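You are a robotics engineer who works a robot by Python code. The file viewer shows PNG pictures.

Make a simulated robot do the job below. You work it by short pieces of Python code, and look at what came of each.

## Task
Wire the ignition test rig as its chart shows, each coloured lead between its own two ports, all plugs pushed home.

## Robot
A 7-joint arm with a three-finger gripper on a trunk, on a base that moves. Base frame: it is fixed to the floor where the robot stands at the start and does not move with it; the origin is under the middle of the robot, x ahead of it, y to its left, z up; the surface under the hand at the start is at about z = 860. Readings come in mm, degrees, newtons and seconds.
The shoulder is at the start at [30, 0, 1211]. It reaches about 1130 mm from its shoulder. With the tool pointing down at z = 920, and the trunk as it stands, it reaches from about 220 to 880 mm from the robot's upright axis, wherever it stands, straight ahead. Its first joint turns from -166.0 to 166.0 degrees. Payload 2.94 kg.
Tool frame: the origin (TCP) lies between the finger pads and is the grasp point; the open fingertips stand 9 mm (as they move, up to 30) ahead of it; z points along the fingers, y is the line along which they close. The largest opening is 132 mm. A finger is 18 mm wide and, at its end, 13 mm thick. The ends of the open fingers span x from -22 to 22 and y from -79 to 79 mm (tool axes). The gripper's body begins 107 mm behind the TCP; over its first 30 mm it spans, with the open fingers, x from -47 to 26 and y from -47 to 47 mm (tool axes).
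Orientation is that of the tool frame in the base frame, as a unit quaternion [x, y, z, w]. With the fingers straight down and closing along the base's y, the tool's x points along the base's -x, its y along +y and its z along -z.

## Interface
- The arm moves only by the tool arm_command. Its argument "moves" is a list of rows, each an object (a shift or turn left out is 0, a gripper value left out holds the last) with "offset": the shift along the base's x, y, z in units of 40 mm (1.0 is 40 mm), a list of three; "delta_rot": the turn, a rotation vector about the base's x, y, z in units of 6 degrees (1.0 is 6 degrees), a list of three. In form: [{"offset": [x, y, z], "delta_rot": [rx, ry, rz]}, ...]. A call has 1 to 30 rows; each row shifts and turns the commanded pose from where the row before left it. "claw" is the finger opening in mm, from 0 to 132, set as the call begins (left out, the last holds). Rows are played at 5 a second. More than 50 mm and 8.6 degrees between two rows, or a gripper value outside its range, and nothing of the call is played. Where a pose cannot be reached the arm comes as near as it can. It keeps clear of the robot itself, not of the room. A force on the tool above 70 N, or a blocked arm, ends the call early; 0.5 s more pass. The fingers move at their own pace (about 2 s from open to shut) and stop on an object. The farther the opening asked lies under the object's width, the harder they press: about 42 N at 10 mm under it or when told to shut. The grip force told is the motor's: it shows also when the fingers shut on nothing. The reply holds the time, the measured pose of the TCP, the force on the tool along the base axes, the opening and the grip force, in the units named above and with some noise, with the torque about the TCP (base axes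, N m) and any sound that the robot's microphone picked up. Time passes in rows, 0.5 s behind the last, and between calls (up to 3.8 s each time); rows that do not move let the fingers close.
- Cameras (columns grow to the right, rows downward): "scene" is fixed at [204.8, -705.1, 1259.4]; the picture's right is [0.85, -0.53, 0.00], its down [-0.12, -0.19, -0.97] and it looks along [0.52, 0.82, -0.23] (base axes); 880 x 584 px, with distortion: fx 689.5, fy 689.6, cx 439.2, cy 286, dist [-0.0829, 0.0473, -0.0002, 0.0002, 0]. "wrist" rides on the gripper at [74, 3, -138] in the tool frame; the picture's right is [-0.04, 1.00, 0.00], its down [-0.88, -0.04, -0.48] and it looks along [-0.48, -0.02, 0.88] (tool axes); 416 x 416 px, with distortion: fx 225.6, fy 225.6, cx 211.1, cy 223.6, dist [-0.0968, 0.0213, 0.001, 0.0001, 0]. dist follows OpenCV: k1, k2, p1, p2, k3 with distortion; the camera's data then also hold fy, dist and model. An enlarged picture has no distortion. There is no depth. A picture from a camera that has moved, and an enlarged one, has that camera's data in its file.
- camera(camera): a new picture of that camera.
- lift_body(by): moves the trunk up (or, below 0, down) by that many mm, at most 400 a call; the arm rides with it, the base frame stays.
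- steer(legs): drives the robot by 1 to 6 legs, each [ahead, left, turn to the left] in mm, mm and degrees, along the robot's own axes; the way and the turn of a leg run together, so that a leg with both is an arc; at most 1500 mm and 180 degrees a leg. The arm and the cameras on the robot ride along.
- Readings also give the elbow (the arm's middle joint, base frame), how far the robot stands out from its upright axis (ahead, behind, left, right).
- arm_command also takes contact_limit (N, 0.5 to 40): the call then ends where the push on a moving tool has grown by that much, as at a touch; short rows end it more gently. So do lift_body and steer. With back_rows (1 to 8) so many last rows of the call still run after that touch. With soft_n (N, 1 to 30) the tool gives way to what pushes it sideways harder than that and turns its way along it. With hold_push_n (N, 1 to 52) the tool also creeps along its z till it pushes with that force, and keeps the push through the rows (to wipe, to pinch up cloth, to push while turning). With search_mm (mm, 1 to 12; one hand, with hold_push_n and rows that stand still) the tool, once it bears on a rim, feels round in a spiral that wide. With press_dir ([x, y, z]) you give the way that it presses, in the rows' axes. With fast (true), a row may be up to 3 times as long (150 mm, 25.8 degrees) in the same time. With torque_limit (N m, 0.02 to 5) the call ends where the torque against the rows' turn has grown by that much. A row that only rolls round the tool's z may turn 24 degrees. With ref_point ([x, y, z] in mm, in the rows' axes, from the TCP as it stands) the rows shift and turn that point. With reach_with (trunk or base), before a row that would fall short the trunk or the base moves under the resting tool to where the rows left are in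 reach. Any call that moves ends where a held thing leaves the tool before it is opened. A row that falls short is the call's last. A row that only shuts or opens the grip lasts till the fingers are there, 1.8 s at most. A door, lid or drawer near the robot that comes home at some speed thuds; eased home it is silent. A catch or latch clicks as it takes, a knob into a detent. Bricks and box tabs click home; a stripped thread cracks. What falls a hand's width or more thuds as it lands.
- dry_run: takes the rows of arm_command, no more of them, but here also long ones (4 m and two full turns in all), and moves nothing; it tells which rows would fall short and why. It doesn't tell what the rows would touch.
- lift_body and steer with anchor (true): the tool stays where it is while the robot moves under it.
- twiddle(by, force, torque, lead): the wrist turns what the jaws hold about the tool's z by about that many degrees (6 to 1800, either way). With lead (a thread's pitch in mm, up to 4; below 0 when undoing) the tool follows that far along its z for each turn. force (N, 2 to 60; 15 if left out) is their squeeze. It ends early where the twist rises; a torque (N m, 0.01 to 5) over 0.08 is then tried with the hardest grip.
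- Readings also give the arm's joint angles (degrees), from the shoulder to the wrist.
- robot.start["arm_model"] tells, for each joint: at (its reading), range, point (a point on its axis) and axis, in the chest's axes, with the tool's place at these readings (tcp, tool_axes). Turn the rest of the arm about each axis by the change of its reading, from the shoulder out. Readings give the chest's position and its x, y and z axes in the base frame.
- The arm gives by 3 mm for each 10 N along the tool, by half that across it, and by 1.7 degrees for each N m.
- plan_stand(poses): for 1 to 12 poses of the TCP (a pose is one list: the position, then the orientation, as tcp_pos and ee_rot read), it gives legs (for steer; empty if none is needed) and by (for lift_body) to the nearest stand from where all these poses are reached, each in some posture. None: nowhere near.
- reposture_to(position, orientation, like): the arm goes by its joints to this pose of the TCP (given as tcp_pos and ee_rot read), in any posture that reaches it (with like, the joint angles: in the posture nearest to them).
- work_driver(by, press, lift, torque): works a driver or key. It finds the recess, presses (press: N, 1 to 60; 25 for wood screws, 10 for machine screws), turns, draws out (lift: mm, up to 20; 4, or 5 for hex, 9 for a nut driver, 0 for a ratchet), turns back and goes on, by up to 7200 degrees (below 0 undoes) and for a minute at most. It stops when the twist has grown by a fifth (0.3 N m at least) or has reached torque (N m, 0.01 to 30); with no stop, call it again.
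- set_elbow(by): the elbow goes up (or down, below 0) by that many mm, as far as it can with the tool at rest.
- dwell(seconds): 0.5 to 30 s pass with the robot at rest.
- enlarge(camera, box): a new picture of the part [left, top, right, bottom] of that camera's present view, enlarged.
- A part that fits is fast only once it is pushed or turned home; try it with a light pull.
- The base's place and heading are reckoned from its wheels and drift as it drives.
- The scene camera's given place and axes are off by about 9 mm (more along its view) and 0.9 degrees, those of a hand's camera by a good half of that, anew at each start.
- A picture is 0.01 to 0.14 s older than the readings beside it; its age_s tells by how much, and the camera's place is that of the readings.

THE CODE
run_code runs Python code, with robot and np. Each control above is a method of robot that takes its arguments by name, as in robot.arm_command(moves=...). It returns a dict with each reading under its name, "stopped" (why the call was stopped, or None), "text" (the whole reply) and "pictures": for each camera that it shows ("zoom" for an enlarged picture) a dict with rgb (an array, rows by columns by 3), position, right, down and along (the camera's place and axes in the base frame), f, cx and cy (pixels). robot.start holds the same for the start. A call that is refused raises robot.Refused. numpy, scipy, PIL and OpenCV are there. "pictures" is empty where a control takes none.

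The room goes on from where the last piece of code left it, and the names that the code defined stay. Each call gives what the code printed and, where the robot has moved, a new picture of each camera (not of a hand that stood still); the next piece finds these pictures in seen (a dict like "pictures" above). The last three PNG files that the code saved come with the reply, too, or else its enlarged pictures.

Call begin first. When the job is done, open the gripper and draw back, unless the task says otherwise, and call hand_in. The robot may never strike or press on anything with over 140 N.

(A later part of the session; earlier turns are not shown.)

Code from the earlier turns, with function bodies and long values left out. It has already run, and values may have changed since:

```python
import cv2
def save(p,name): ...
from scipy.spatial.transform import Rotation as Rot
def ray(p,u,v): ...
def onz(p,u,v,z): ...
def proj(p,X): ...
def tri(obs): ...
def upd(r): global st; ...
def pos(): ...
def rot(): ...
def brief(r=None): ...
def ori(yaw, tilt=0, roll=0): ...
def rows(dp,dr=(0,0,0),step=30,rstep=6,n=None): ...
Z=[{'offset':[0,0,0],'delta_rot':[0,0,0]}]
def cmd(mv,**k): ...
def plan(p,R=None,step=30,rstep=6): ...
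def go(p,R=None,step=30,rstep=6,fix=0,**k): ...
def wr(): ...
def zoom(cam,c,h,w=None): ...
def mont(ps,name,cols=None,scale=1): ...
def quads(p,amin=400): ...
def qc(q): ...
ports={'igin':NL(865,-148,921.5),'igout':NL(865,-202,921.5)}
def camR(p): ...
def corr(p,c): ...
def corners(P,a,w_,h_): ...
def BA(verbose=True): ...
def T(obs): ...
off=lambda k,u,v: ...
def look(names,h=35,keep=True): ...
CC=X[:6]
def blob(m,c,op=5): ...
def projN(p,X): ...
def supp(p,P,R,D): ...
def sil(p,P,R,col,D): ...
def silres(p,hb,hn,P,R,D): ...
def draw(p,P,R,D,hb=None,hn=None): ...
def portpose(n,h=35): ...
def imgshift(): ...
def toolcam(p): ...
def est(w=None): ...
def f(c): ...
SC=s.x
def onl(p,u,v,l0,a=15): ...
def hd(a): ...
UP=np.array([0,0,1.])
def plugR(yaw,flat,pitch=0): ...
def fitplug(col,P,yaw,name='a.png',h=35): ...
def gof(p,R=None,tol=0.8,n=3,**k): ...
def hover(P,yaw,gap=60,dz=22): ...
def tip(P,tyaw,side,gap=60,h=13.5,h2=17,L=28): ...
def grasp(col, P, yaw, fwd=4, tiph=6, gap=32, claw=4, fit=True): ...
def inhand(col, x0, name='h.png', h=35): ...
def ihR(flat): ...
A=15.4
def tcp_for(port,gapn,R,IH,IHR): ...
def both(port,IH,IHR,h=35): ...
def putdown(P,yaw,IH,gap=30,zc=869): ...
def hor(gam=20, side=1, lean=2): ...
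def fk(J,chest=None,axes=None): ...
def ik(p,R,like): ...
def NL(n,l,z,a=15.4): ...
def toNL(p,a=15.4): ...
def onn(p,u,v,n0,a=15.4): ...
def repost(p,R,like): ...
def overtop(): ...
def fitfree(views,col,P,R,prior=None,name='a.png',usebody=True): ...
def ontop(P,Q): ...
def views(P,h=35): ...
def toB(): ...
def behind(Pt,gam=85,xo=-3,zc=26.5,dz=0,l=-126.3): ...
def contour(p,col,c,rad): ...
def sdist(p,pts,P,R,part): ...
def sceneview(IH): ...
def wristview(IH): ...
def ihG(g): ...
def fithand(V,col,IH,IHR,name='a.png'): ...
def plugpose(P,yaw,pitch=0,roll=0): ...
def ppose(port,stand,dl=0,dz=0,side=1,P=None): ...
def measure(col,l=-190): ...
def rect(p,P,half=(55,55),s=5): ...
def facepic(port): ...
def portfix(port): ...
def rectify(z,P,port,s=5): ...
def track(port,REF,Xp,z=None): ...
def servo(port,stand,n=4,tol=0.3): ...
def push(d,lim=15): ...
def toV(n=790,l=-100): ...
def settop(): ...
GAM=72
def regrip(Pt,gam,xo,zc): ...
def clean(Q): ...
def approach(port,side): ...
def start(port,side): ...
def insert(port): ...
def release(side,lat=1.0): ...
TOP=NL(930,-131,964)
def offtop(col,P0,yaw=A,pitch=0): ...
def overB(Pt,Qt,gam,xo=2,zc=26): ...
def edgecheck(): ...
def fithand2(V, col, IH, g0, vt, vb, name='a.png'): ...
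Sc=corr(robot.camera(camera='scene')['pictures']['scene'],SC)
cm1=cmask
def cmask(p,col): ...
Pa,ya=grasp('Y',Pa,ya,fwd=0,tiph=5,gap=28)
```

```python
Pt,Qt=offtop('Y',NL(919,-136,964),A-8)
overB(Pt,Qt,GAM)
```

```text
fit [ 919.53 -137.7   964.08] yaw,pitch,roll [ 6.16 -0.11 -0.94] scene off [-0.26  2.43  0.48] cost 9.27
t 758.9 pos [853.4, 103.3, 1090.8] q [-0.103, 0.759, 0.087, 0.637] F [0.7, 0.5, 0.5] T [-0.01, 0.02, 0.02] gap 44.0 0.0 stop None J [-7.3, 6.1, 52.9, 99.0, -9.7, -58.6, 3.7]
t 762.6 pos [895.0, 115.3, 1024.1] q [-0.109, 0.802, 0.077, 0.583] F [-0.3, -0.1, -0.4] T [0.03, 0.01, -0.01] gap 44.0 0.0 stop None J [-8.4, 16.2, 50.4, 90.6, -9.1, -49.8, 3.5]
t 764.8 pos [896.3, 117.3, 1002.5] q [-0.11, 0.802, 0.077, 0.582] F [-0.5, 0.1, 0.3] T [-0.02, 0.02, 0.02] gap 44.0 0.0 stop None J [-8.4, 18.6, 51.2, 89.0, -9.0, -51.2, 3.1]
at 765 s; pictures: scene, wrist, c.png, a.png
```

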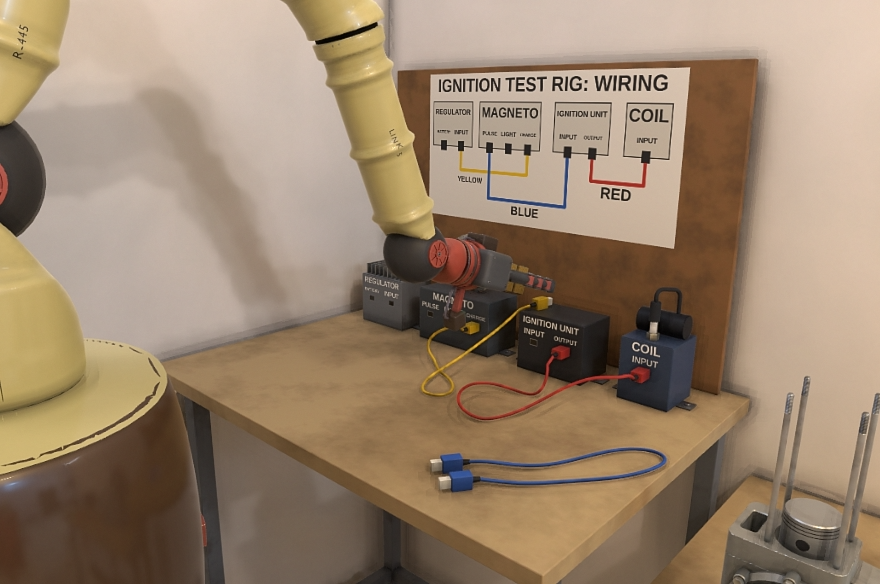

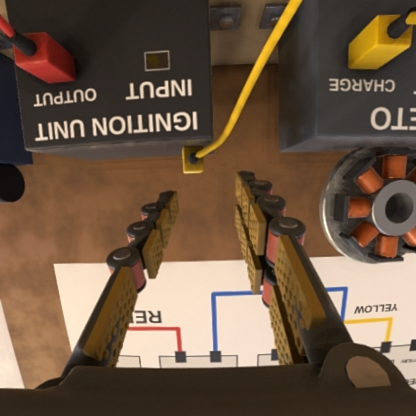

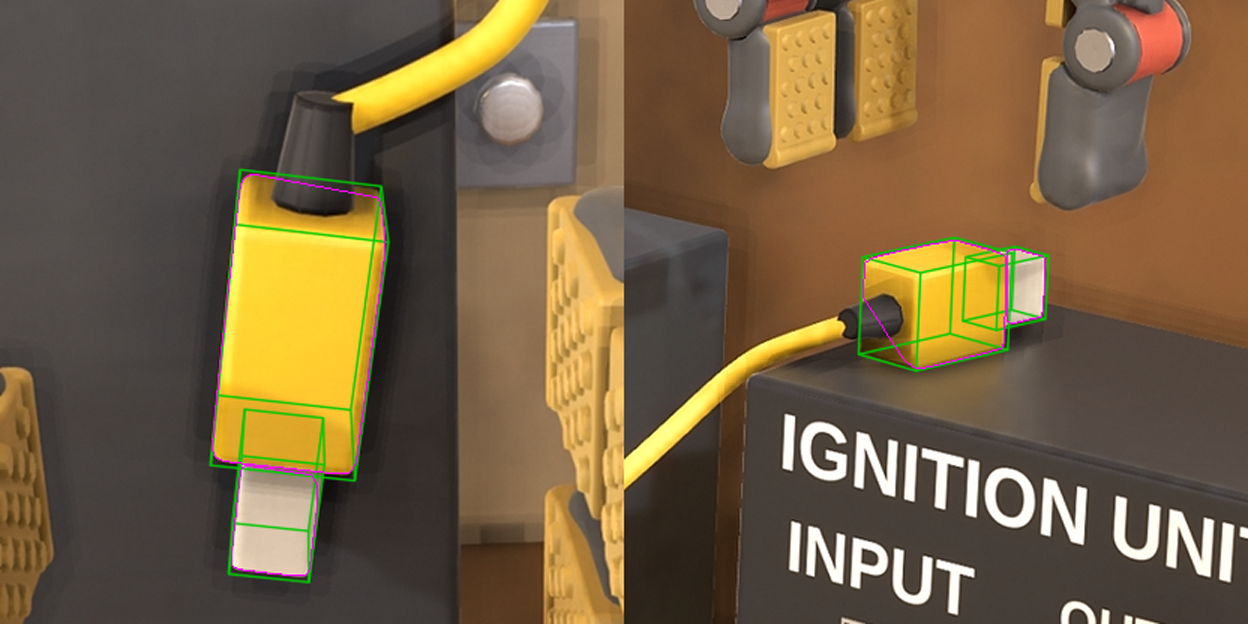

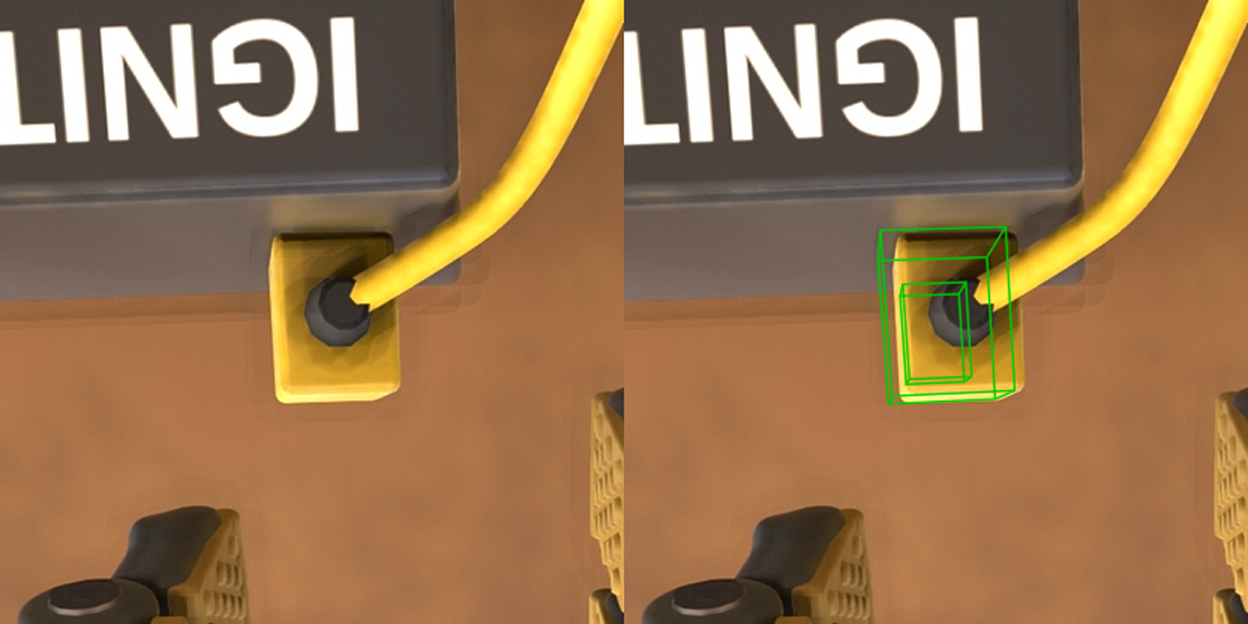

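```python
cmd(Z*3,claw=50)
Pt[2]=964.3
if regrip(Pt,GAM,2.5,26):
    IH=np.array([2.5,-0.6,27.]); IHR=ihG(GAM)
    z=wristview(IH); mont([z],'a.png',1,1.5)
    Sc=corr(robot.camera(camera='scene')['pictures']['scene'],SC); save(zoom('scene',proj(Sc,TOP+UP*20),48,73),'b.png')
```

```text
t 769.4 pos [897.8, 115.8, 975.9] q [-0.11, 0.801, 0.079, 0.583] F [0.8, 0.2, 0.2] T [-0.01, 0.02, -0.02] gap 50.1 0.1 stop None J [-8.3, 22.0, 52.2, 86.7, -8.9, -53.4, 3.0]
port at [ 882.91 -151.55  909.16] corners [ 6.77 -4.86  6.76  4.85 -6.75  4.85 -6.75 -4.84]
edge y 5.560003751547363
port at [ 882.91 -151.02  909.22] corners [ 6.82 -4.91  6.81  4.88 -6.82  4.91 -6.81 -4.89]
edge y 4.843863263043822
t 774.9 pos [897.2, 119.3, 974.7] q [-0.108, 0.802, 0.08, 0.582] F [-1.6, 8.8, 0.2] T [0.2, 0.04, -0.06] gap 13.8 41.6 stop None J [-8.4, 22.0, 52.2, 86.7, -8.9, -53.4, 3.3]
t 776.3 pos [897.2, 116.0, 984.8] q [-0.11, 0.801, 0.079, 0.583] F [-1.1, -0.2, 3.4] T [0.06, 0.02, 0.02] gap 13.8 42.0 stop stopped in row 5: the force on the tool changed by as much as was asked; the commanded pose now lies on the row's line, as far along as the tool got J [-8.4, 21.0, 51.9, 87.3, -8.9, -52.7, 3.1]
at 776 s; pictures: scene, wrist, a.png, b.png
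```

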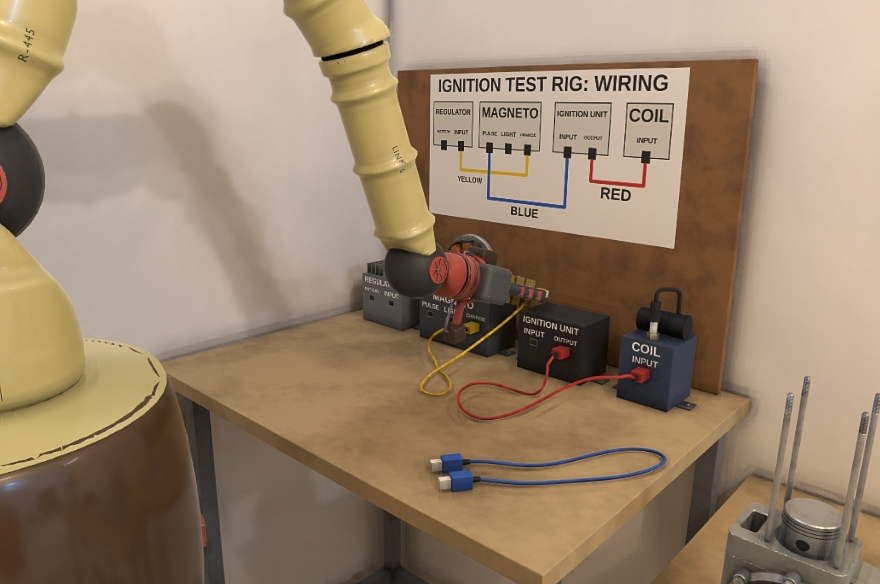

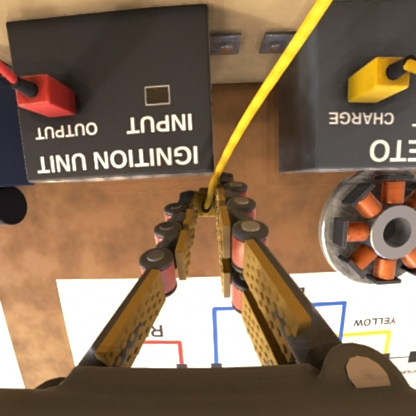

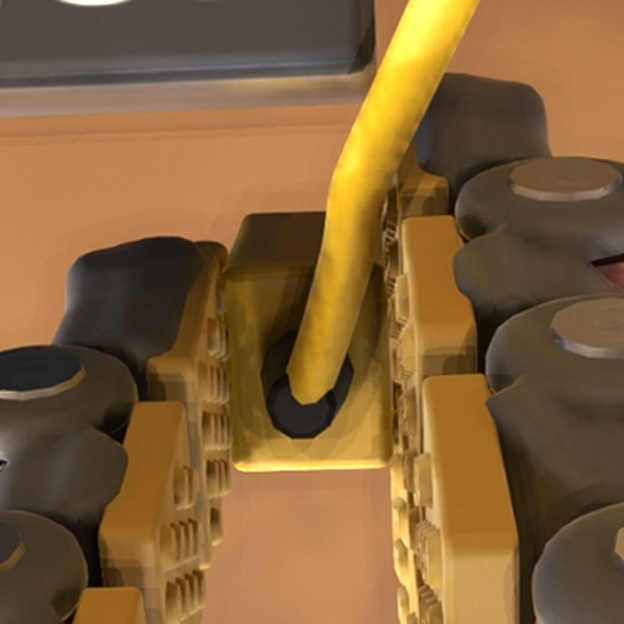

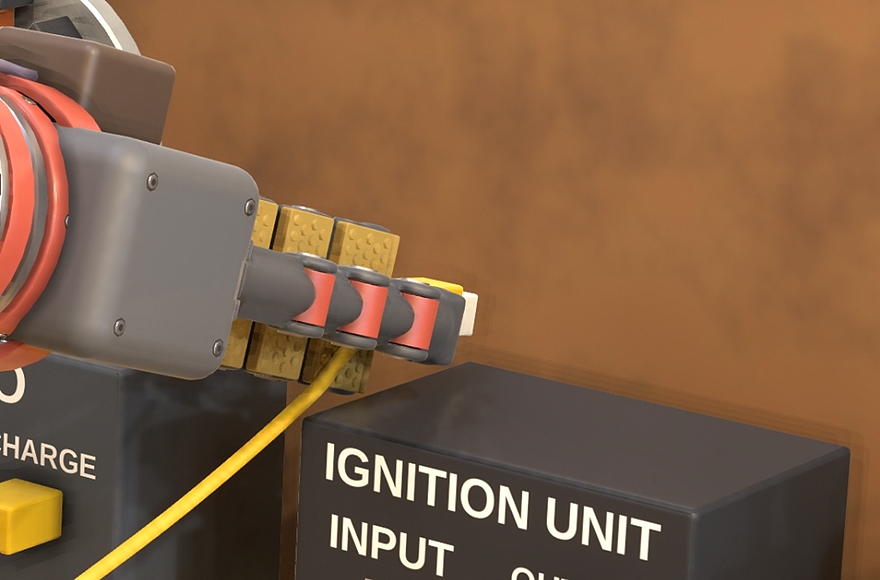

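```python
cmd(rows(UP*20,n=4)+Z*2); brief()
go(pos()-hd(A)*70+UP*5)
IH=np.array([1.,-0.6,27.]); IHR=ihG(82)
(IH1,IHR1),V=measure('y',-110)
mont([V[0],V[-1]],'b.png',2,1.5)
```

```text
t 777.6 pos [897.8, 115.9, 1004.0] q [-0.109, 0.803, 0.078, 0.581] F [0.4, 0.2, -0.5] T [-0.02, -0.02, 0.0] gap 13.8 41.5 stop None J [-8.5, 18.7, 51.2, 88.7, -8.9, -51.0, 3.3]
t 781.8 pos [792.7, 124.0, 1001.8] q [0.148, 0.676, -0.154, 0.705] F [0.0, -0.1, 0.3] T [0.02, -0.03, -0.01] gap 13.8 42.1 stop None J [-34.2, 26.2, 59.1, 82.2, 58.7, -85.9, -10.3]
t 786.1 pos [792.1, 125.6, 1005.2] q [-0.288, 0.721, -0.516, 0.362] F [0.4, 0.8, -1.1] T [0.04, 0.03, 0.01] gap 13.8 42.1 stop None J [-35.9, 27.7, 42.3, 92.6, 72.9, -72.4, -93.4]
IH [-0.81  0.07 30.71] gamma 81.4 skew 1.3 rel [-0.77 -0.01  1.26] offs [-0.    0.    0.38  0.25 -0.32  0.16  0.    0.  ]
at 786 s; pictures: scene, wrist, a.png, b.png
```

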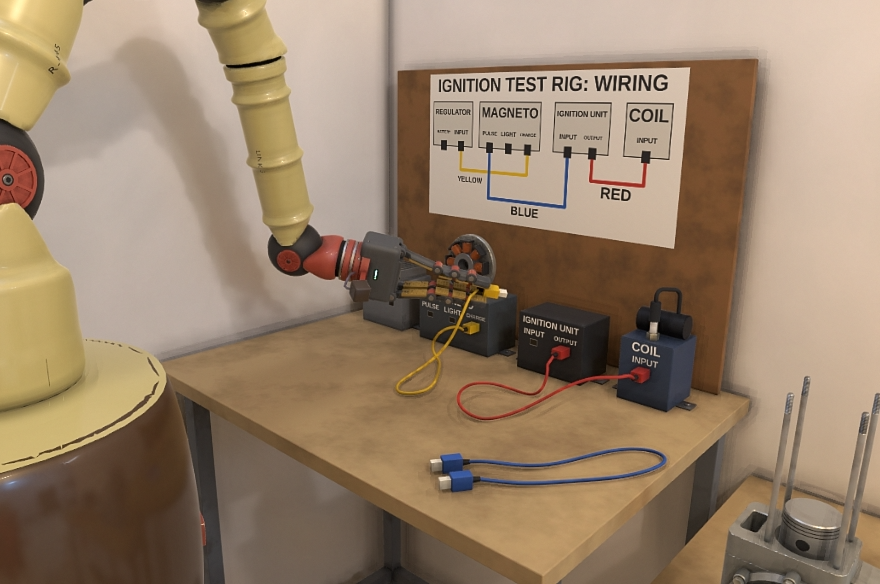

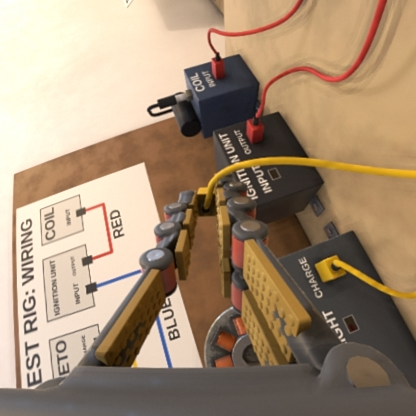

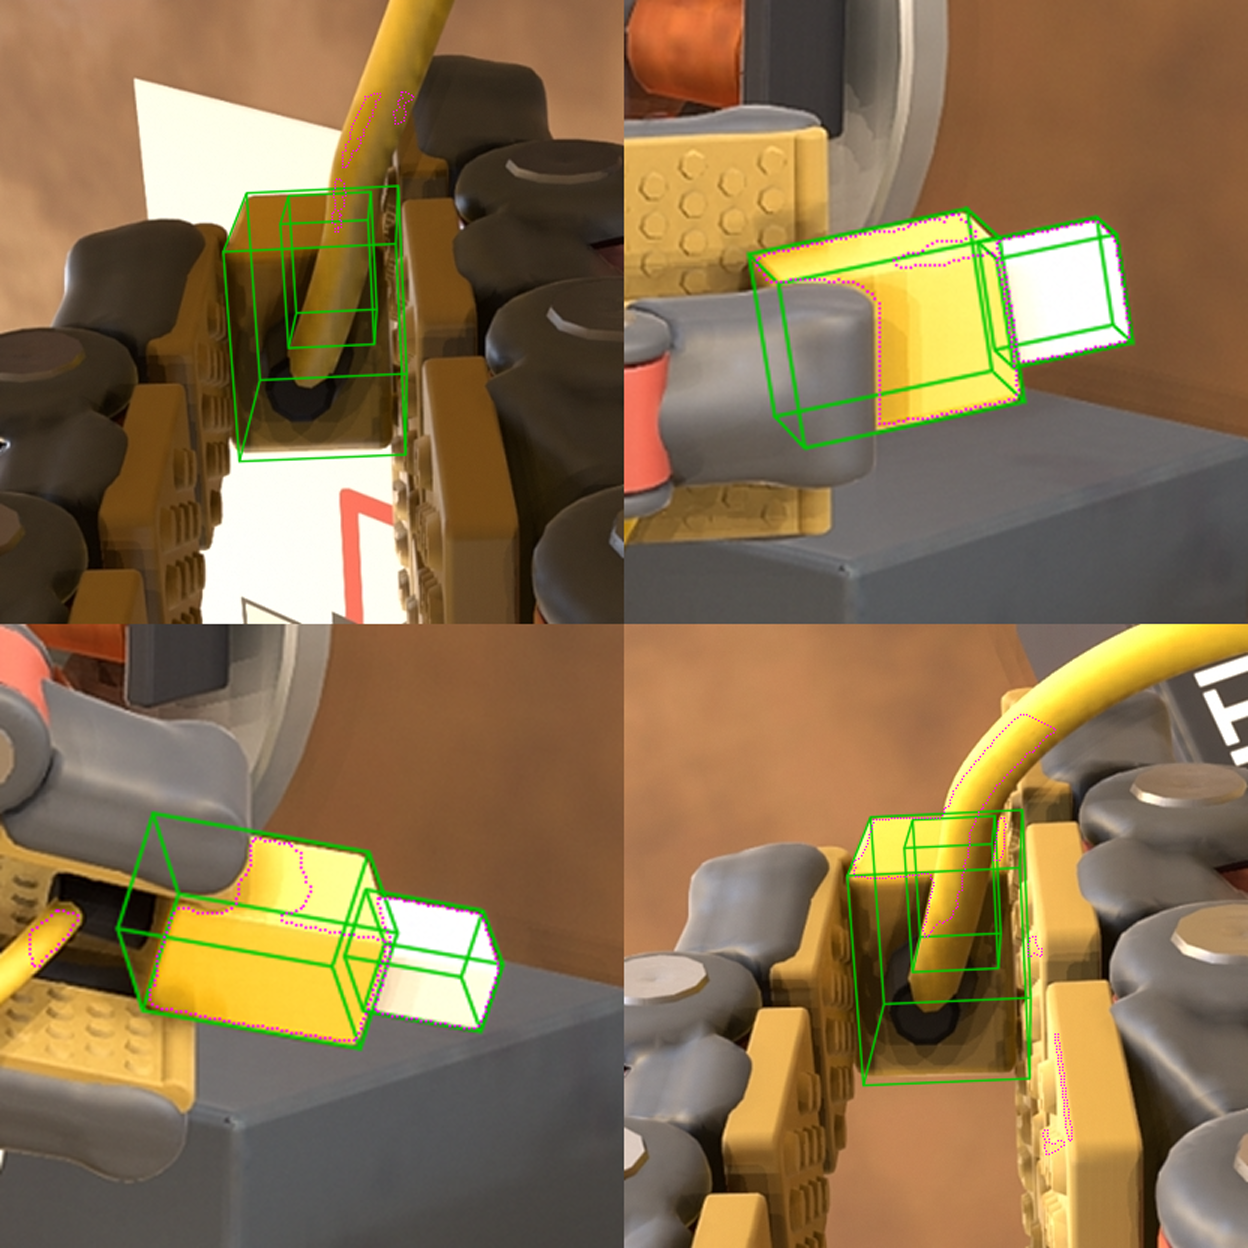

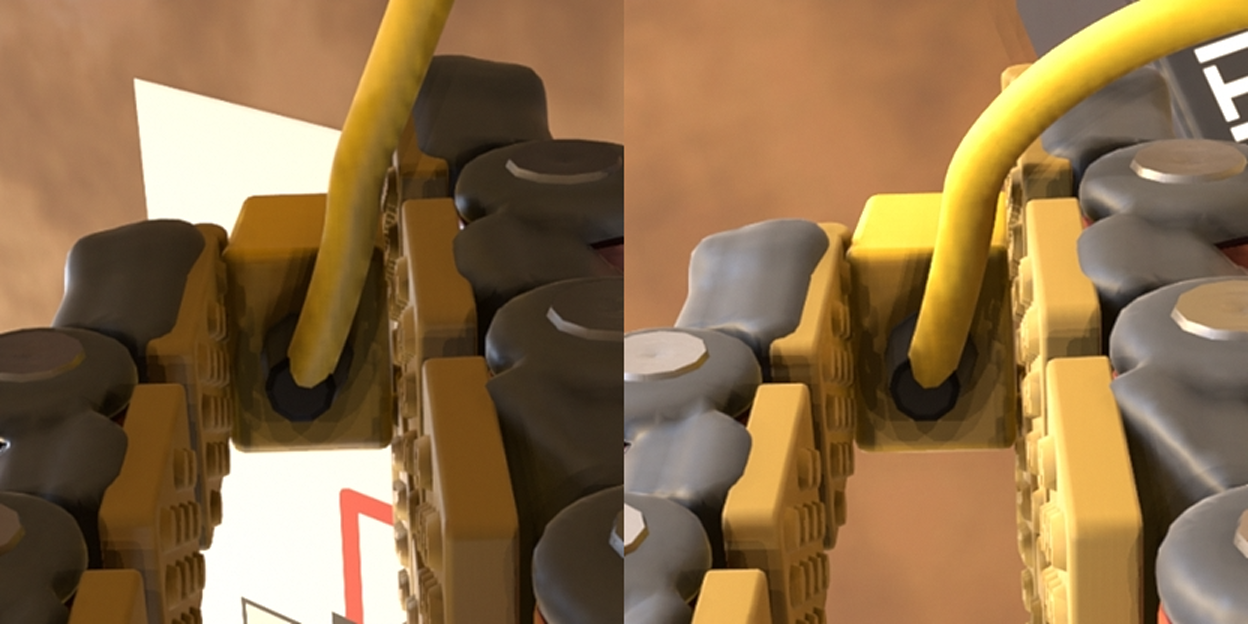

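```python
IH1,IHR1=fithand2(V,'y',np.array([-0.8,-0.6,30.7]),81.4,194/1.5,450.5/1.5,name='c.png')
g=np.degrees(np.arctan2(IHR1.apply([1,0,0])[2],-IHR1.apply([1,0,0])[0]))
IH=IH1; IHR=ihG(g)*Rot.from_euler('z',0.6,degrees=True); PITCH=1.4
go(*plugpose(NL(815,-40,1000),A,0,0),step=15,rstep=5)
go(*plugpose(NL(815,120,990),A,0,88),step=12,rstep=5); brief()
Xp,REF=approach('regin',1)
```

```text
IH,gamma,skew [-1.27 -0.59 31.87 81.04  0.43] offs [-0.85  0.63 -1.67  0.85]
t 794.1 pos [722.2, 320.5, 987.8] q [0.378, 0.608, 0.58, 0.389] F [-0.2, -1.1, 1.1] T [0.01, 0.02, 0.02] gap 13.8 41.9 stop None J [-36.8, 16.5, 68.5, 87.8, 12.4, -81.7, 86.5]
[ 0.01  1.   -0.03]
t 800.9 pos [735.6, 402.8, 913.2] q [0.391, 0.604, 0.584, 0.376] F [0.5, 0.5, -0.6] T [-0.01, -0.01, 0.02] gap 13.8 42.2 stop None J [-44.4, 32.4, 65.8, 72.2, 20.2, -79.2, 86.9]
port not seen
at 801 s; pictures: scene, wrist, c.png, a.png
```

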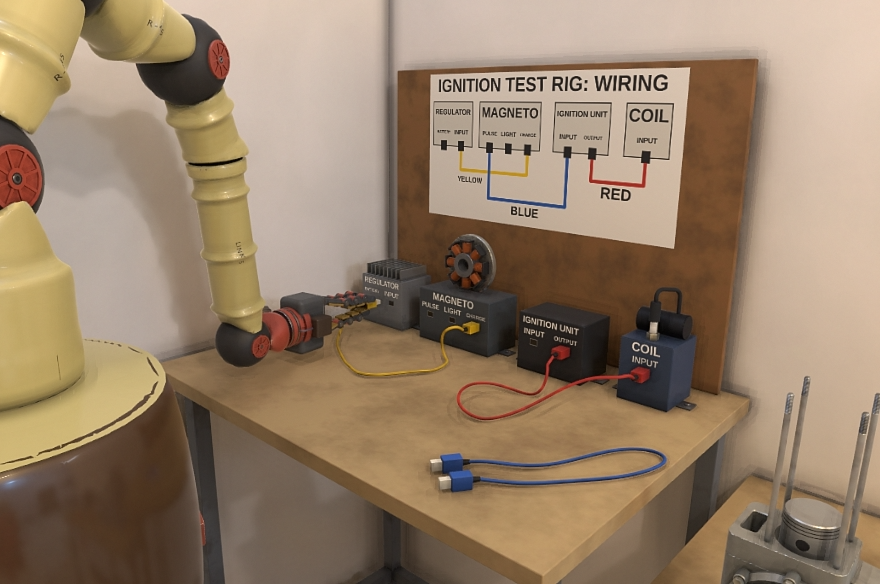

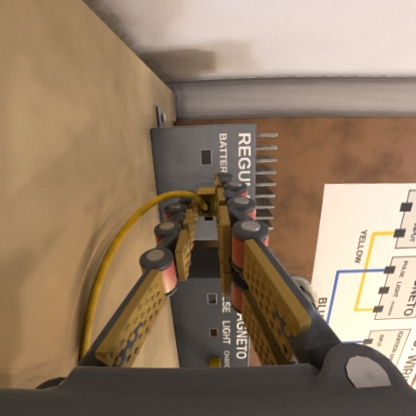

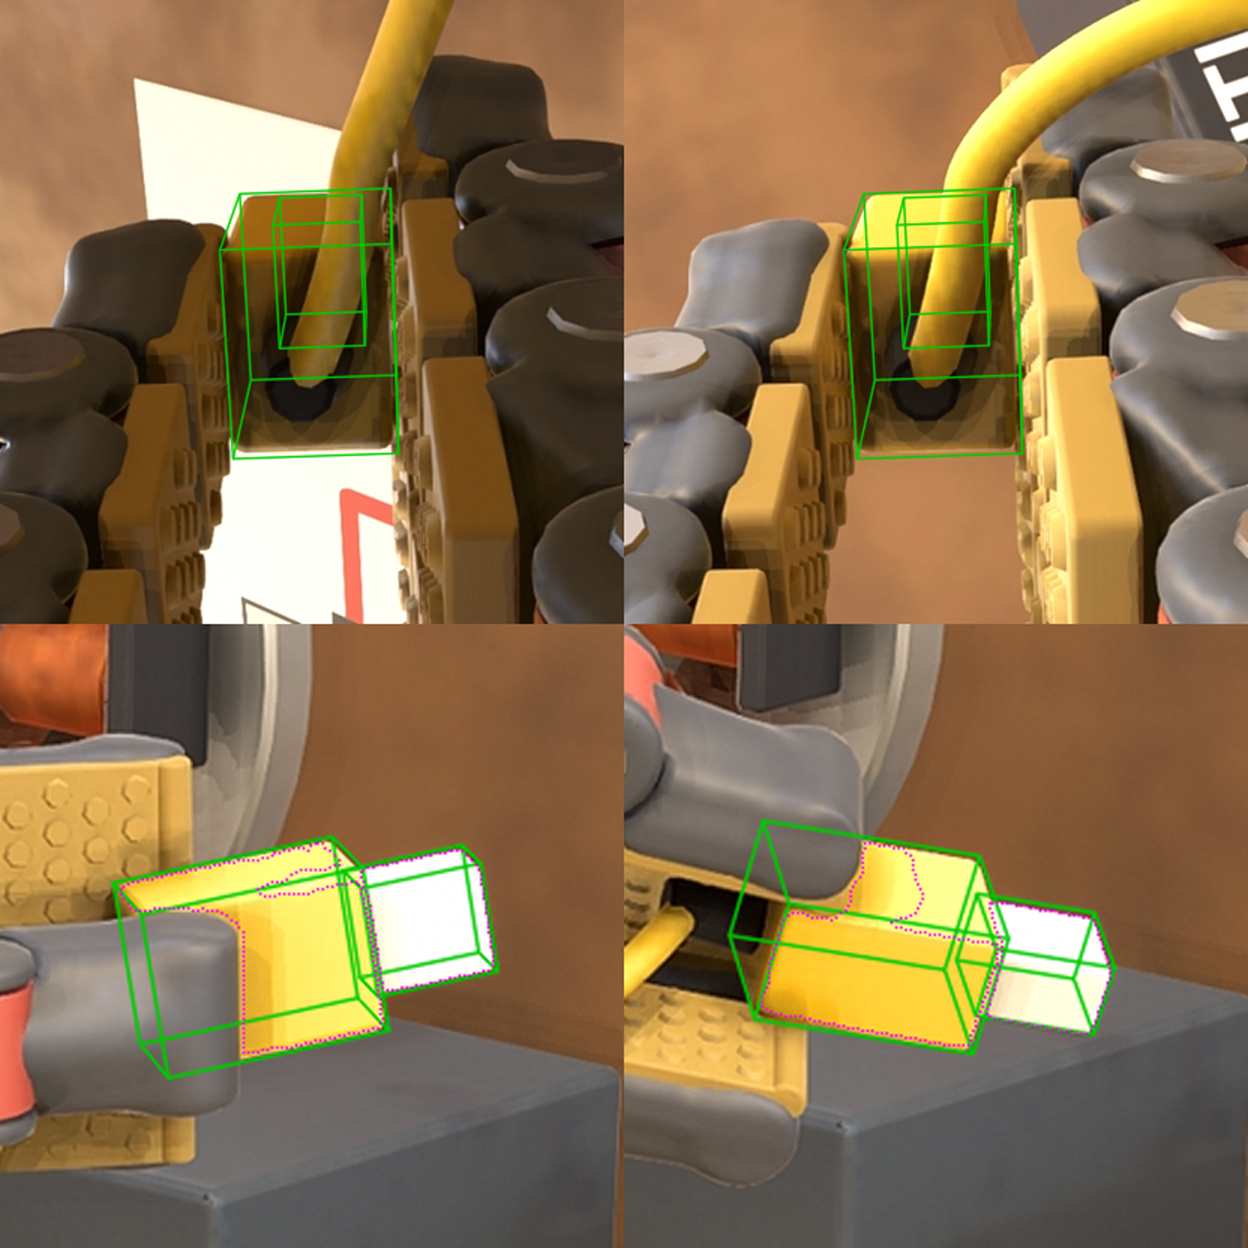

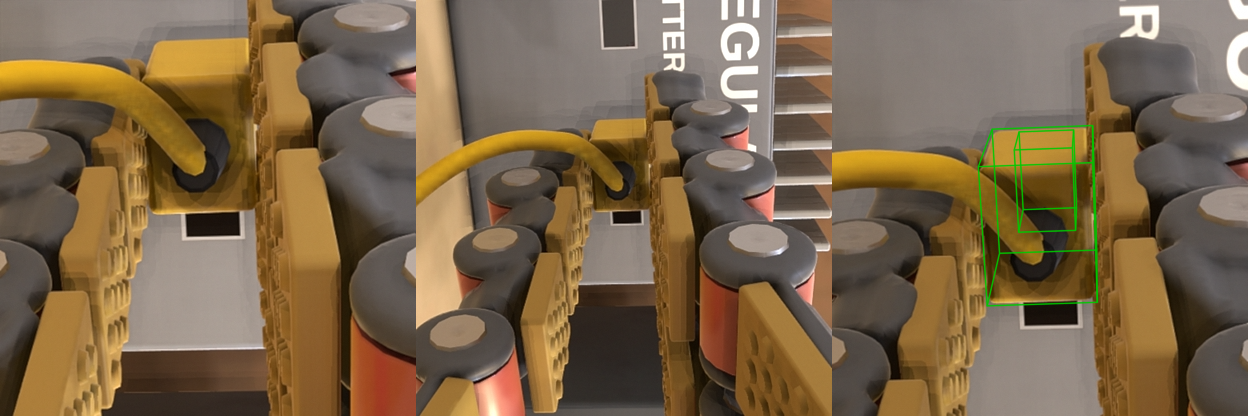

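```python
p,R=ppose('regin',12,-17,0,1); gof(p,R,step=10,contact_limit=3); brief()
Xp,z=portfix('regin'); REF=facepic('regin'); mont([z,REF],'c.png',2)
if Xp is not None:
    err=start('regin',1)
```

```text
t 804.0 pos [743.5, 363.3, 912.6] q [0.391, 0.602, 0.586, 0.376] F [-0.3, -0.2, 0.8] T [0.01, 0.02, 0.0] gap 13.8 42.4 stop None J [-39.7, 31.0, 67.5, 73.9, 15.3, -81.3, 88.4]
port at [882.41 174.63 909.53] corners [ 6.81  4.88 -6.79  4.88 -6.8  -4.87  6.82 -4.9 ]
t 805.5 pos [744.6, 382.8, 912.1] q [0.39, 0.605, 0.584, 0.375] F [0.1, -0.3, -0.4] T [-0.02, 0.02, 0.03] gap 13.8 41.7 stop None J [-41.6, 32.0, 66.4, 72.6, 17.0, -79.7, 87.6]
shift 0.51 -0.57 ncc 0.80 0.90  port-tip (n,l,z) [ 5.53 -1.19  0.04] plug ypr [15.59  1.44 89.74]
shift 0.66 -0.33 ncc 0.79 0.82  port-tip (n,l,z) [5.21 0.04 0.59] plug ypr [15.66  1.44 89.78]
shift -0.12 -1.02 ncc 0.88 0.93  port-tip (n,l,z) [ 6.54 -0.03 -0.31] plug ypr [15.53  1.52 89.76]
shift 0.83 0.49 ncc 0.89 0.94  port-tip (n,l,z) [ 4.88 -0.57  0.14] plug ypr [15.58  1.41 89.82]
shift -0.77 1.17 ncc 0.91 0.97  port-tip (n,l,z) [ 1.88  0.51 -1.05] plug ypr [15.51  1.41 89.85]
shift -0.83 0.26 ncc 0.89 0.85  port-tip (n,l,z) [ 3.19 -0.41  1.1 ] plug ypr [15.61  1.35 89.85]
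shift 1.01 0.59 ncc 0.88 0.97  port-tip (n,l,z) [ 1.36  1.14 -1.01] plug ypr [15.63  1.43 89.7 ]
at 812 s; pictures: scene, wrist, c.png, b.png, a.png
```

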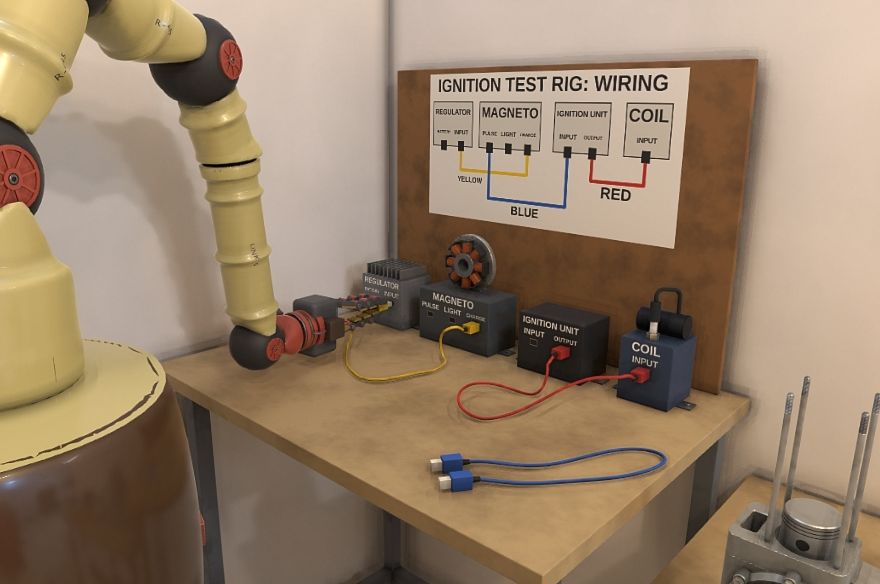

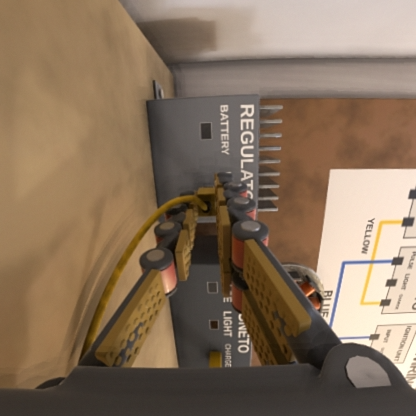

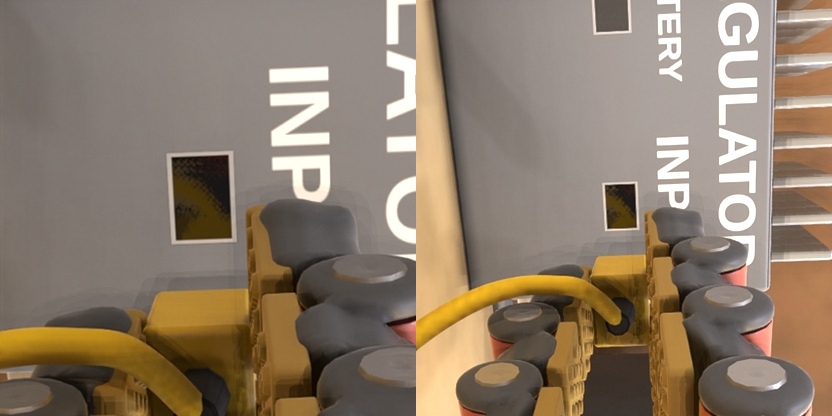

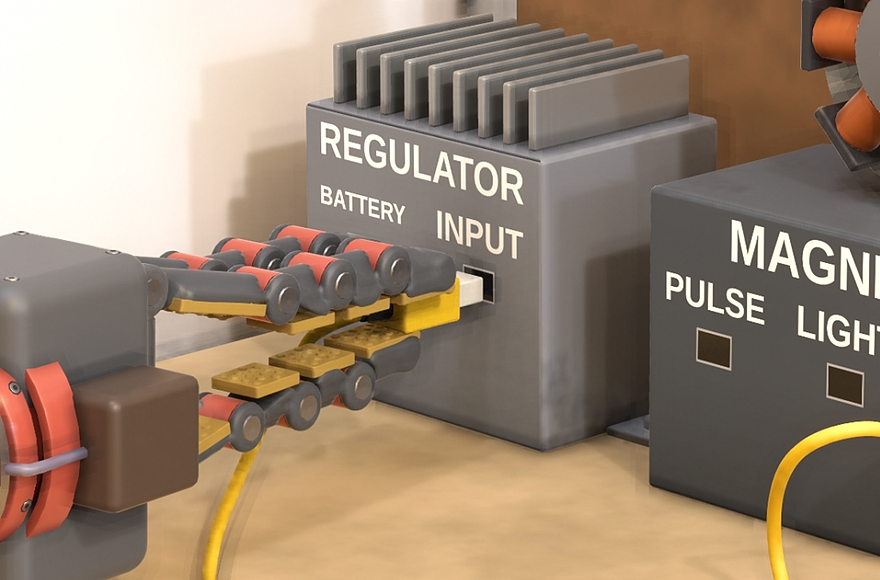

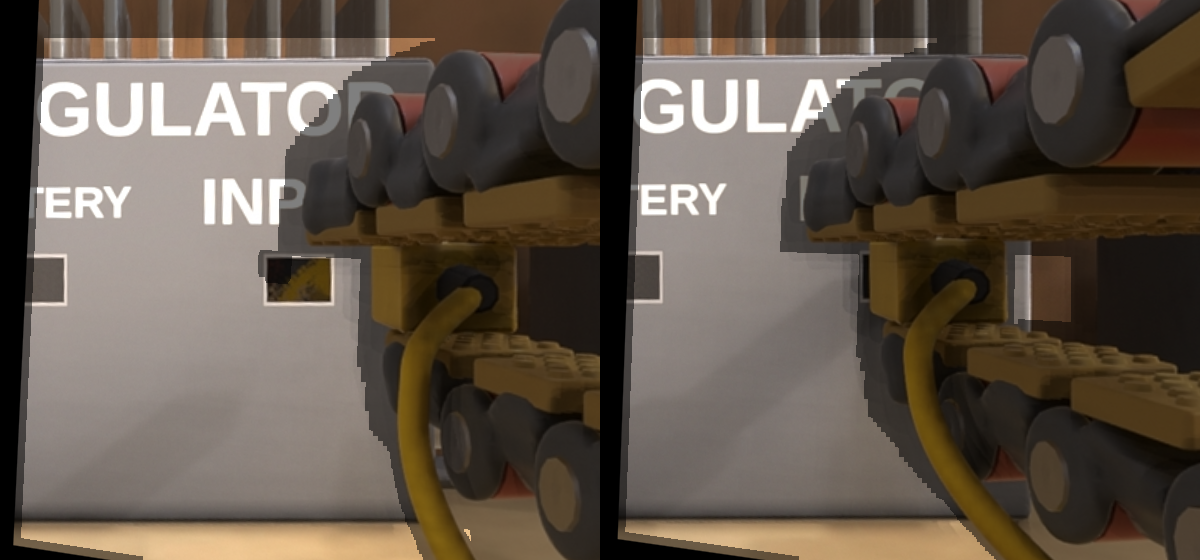

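```python
def servo(port,stand,n=4,tol=0.3,gain=0.55):
    for i in range(n):
        err,a,b=track(port,REF,Xp)
        if np.abs(err[1:]).max()<tol and abs(err[0]-stand)<1.5: break
        dn=err[0]-stand; dn=dn*0.8 if abs(dn)>1.5 else 0
        cmd(rows(NL(dn,err[1]*gain,err[2]*gain),step=2)+Z*2,contact_limit=3)
    return err,a,b
err,a,b=servo('regin',2,6,0.4)
ok=insert('regin')
```

```text
shift -0.64 0.78 ncc 0.86 0.97  port-tip (n,l,z) [1.55 0.17 0.2 ] plug ypr [15.63  1.39 89.74]
t 814.1 pos [756.2, 384.5, 911.0] q [0.388, 0.605, 0.585, 0.375] F [-3.5, 0.3, 0.9] T [0.02, -0.02, 0.06] gap 13.8 41.7 stop None J [-40.6, 32.8, 65.7, 71.5, 15.9, -78.7, 87.5]
shift -0.67 -1.06 ncc 0.88 0.90  port-tip (n,l,z) [-3.96  0.48  0.04] plug ypr [15.69  1.37 89.82]
n,l,z [832.46 170.96 912.34] F [-3.21  0.56  0.53] T [0.04, -0.02, 0.08] gap 13.8 []
n,l,z [834.25 170.32 911.58] F [-4.39 -0.02  0.12] T [-0.04, -0.02, 0.03] gap 13.8 []
n,l,z [834.44 170.78 910.99] F [-7.32 -0.13  2.37] T [0.03, -0.11, 0.0] gap 13.8 []
n,l,z [835.85 170.01 911.3 ] F [-10.13   0.73   2.5 ] T [0.04, -0.11, 0.08] gap 13.8 []
n,l,z [838.77 169.93 911.63] F [-8.48  1.01  1.65] T [0.04, -0.09, 0.04] gap 13.8 []
n,l,z [839.83 170.36 911.62] F [-11.61   0.51   2.68] T [0.05, -0.19, 0.06] gap 13.8 ['heard: snap']
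n,l,z [840.18 170.22 910.85] F [-15.89   0.74   5.61] T [0.09, -0.28, 0.06] gap 13.8 []
n,l,z [840.17 170.18 911.  ] F [-19.07   1.87   5.42] T [0.08, -0.29, 0.0] gap 13.8 []
shift -0.48 -0.53 ncc 0.81 0.92  port-tip (n,l,z) [-14.72   0.61   0.24] plug ypr [15.8   0.97 89.82]
snap True
at 827 s; pictures: scene, wrist, a.png, b.png
```

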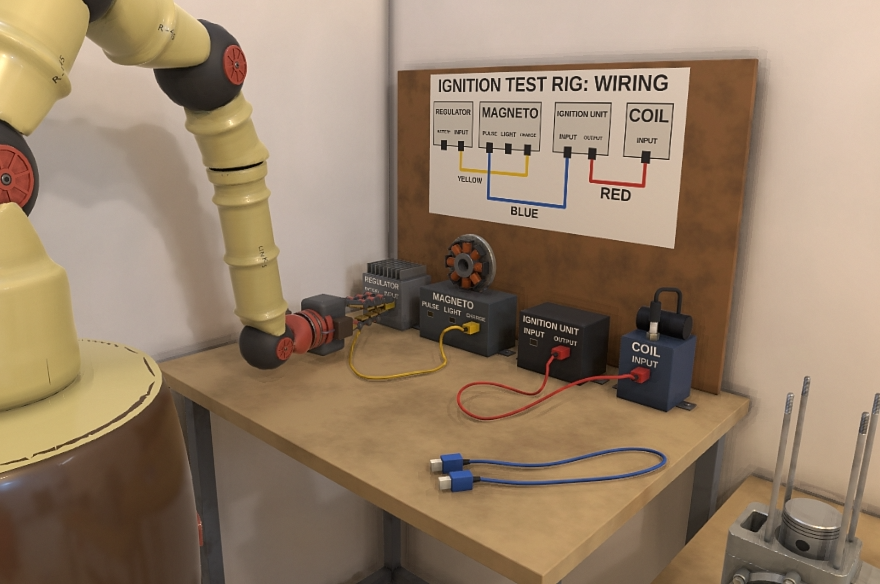

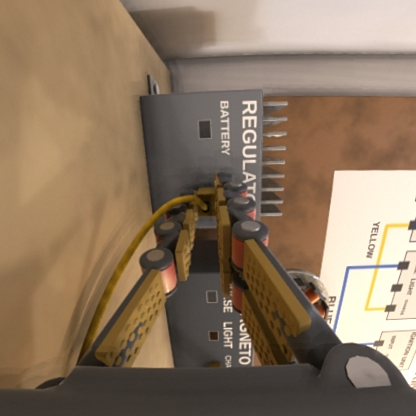

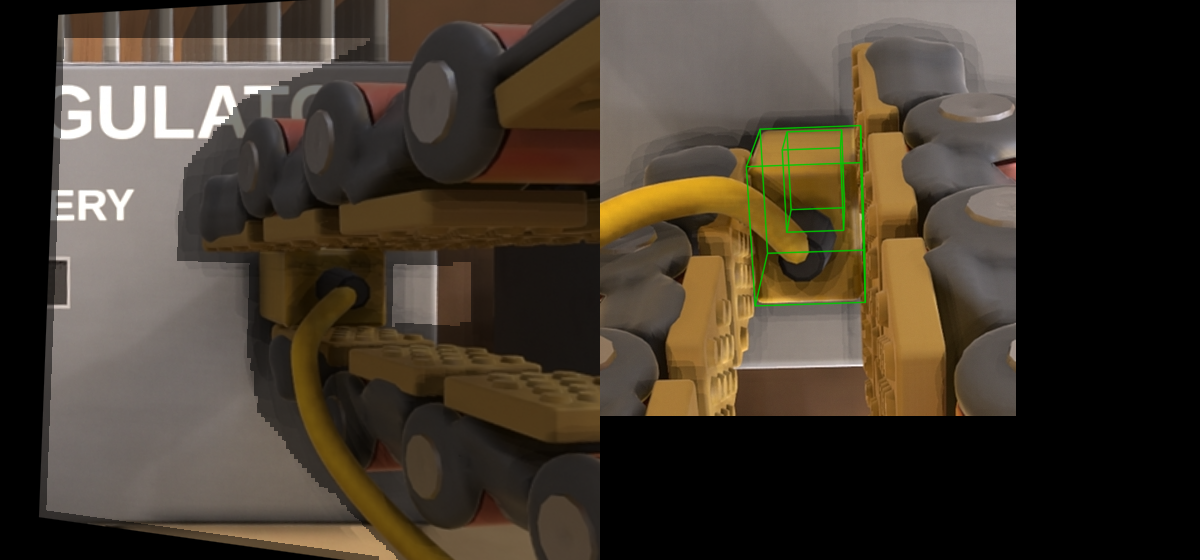

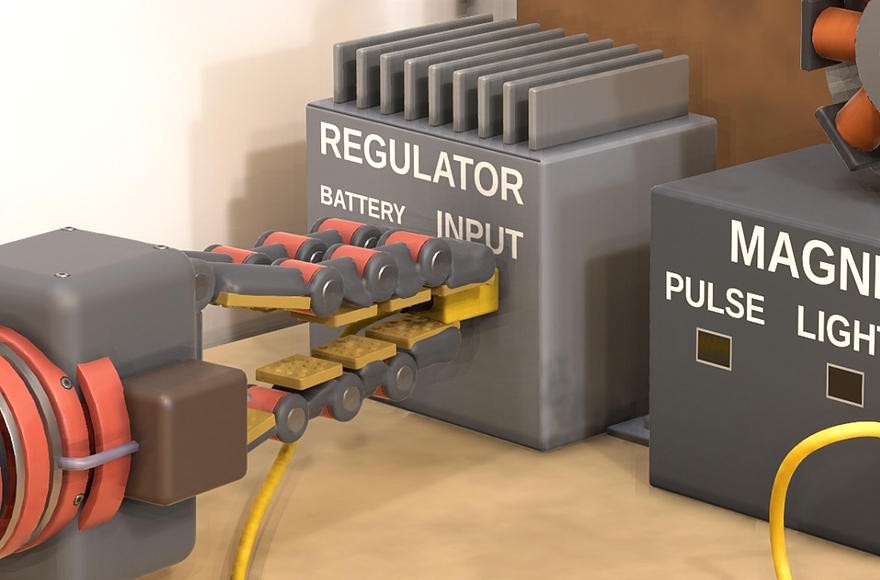

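```python
release(1)
cmd(rows(UP*80,n=6),contact_limit=5); brief()
toV(680,-200)
go(NL(600,-270,960),ori(A),claw=100); cmd(Z*2)
w=corr(wr(),CC); B1=NL(557,-261,869); B2=NL(538,-296,869)
B1,yb1,_=fitplug('b',B1,170,name='a.png'); B2,yb2,_=fitplug('b',B2,170,name='c.png')
print(toNL(B1),toNL(B2))
Sc=corr(robot.camera(camera='scene')['pictures']['scene'],SC); save(zoom('scene',proj(Sc,ports['pulse']-hd(A)*50),70,105),'b.png')
```

```text
n,l,z [840.4  170.66 911.5 ] F [-8.57  1.72  2.11] T [0.08, -0.16, 0.05] gap 13.8 []
n,l,z [840.38 170.62 911.55] F [-4.75  2.13  2.28] T [0.06, -0.17, 0.04] gap 13.8 []
n,l,z [839.3  170.15 911.5 ] F [-0.39  4.1  -1.39] T [0.0, 0.0, 0.19] gap 13.8 []
t 833.1 pos [765.3, 386.3, 911.0] q [0.388, 0.607, 0.585, 0.373] F [0.6, -0.4, 0.4] T [0.01, 0.01, 0.0] gap 24.7 0.0 stop None J [-40.0, 33.4, 65.1, 70.6, 15.2, -77.7, 87.3]
t 835.1 pos [740.9, 368.1, 911.0] q [0.388, 0.606, 0.586, 0.373] F [0.3, -0.3, -0.2] T [-0.01, 0.03, -0.01] gap 24.7 0.0 stop None J [-40.2, 31.0, 67.5, 73.8, 15.2, -80.8, 88.2]
t 838.2 pos [745.9, 329.5, 934.8] q [0.388, 0.606, 0.586, 0.373] F [0.8, 0.1, -0.8] T [-0.03, 0.0, 0.01] gap 24.7 0.1 stop None J [-35.5, 25.7, 68.8, 78.7, 10.4, -81.4, 88.9]
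t 841.8 pos [745.8, 328.9, 1016.1] q [0.388, 0.606, 0.586, 0.373] F [0.2, 0.1, 0.9] T [0.01, 0.04, -0.01] gap 24.7 0.1 stop None J [-35.5, 13.7, 66.6, 87.9, 10.6, -76.5, 88.0]
t 848.2 pos [709.3, -11.6, 1029.7] q [-0.133, 0.991, -0.002, 0.002] F [0.0, -0.2, -0.8] T [0.02, -0.04, -0.03] gap 24.7 0.0 stop None J [-1.2, 9.0, 34.9, 92.4, -0.2, 43.3, -14.3]
  edge [ 609.87 -106.27  868.88  161.12] cost 4.84
  flat [ 611.63 -105.63  857.18  161.76] cost 20.20
  edge [ 597.16 -144.55  868.43  162.81] cost 7.48
  flat [ 598.03 -146.54  856.45  161.38] cost 23.89
[ 559.75 -264.41  868.88] [ 537.33 -297.94  868.43]
at 850 s; pictures: scene, wrist, a.png, c.png, b.png
```

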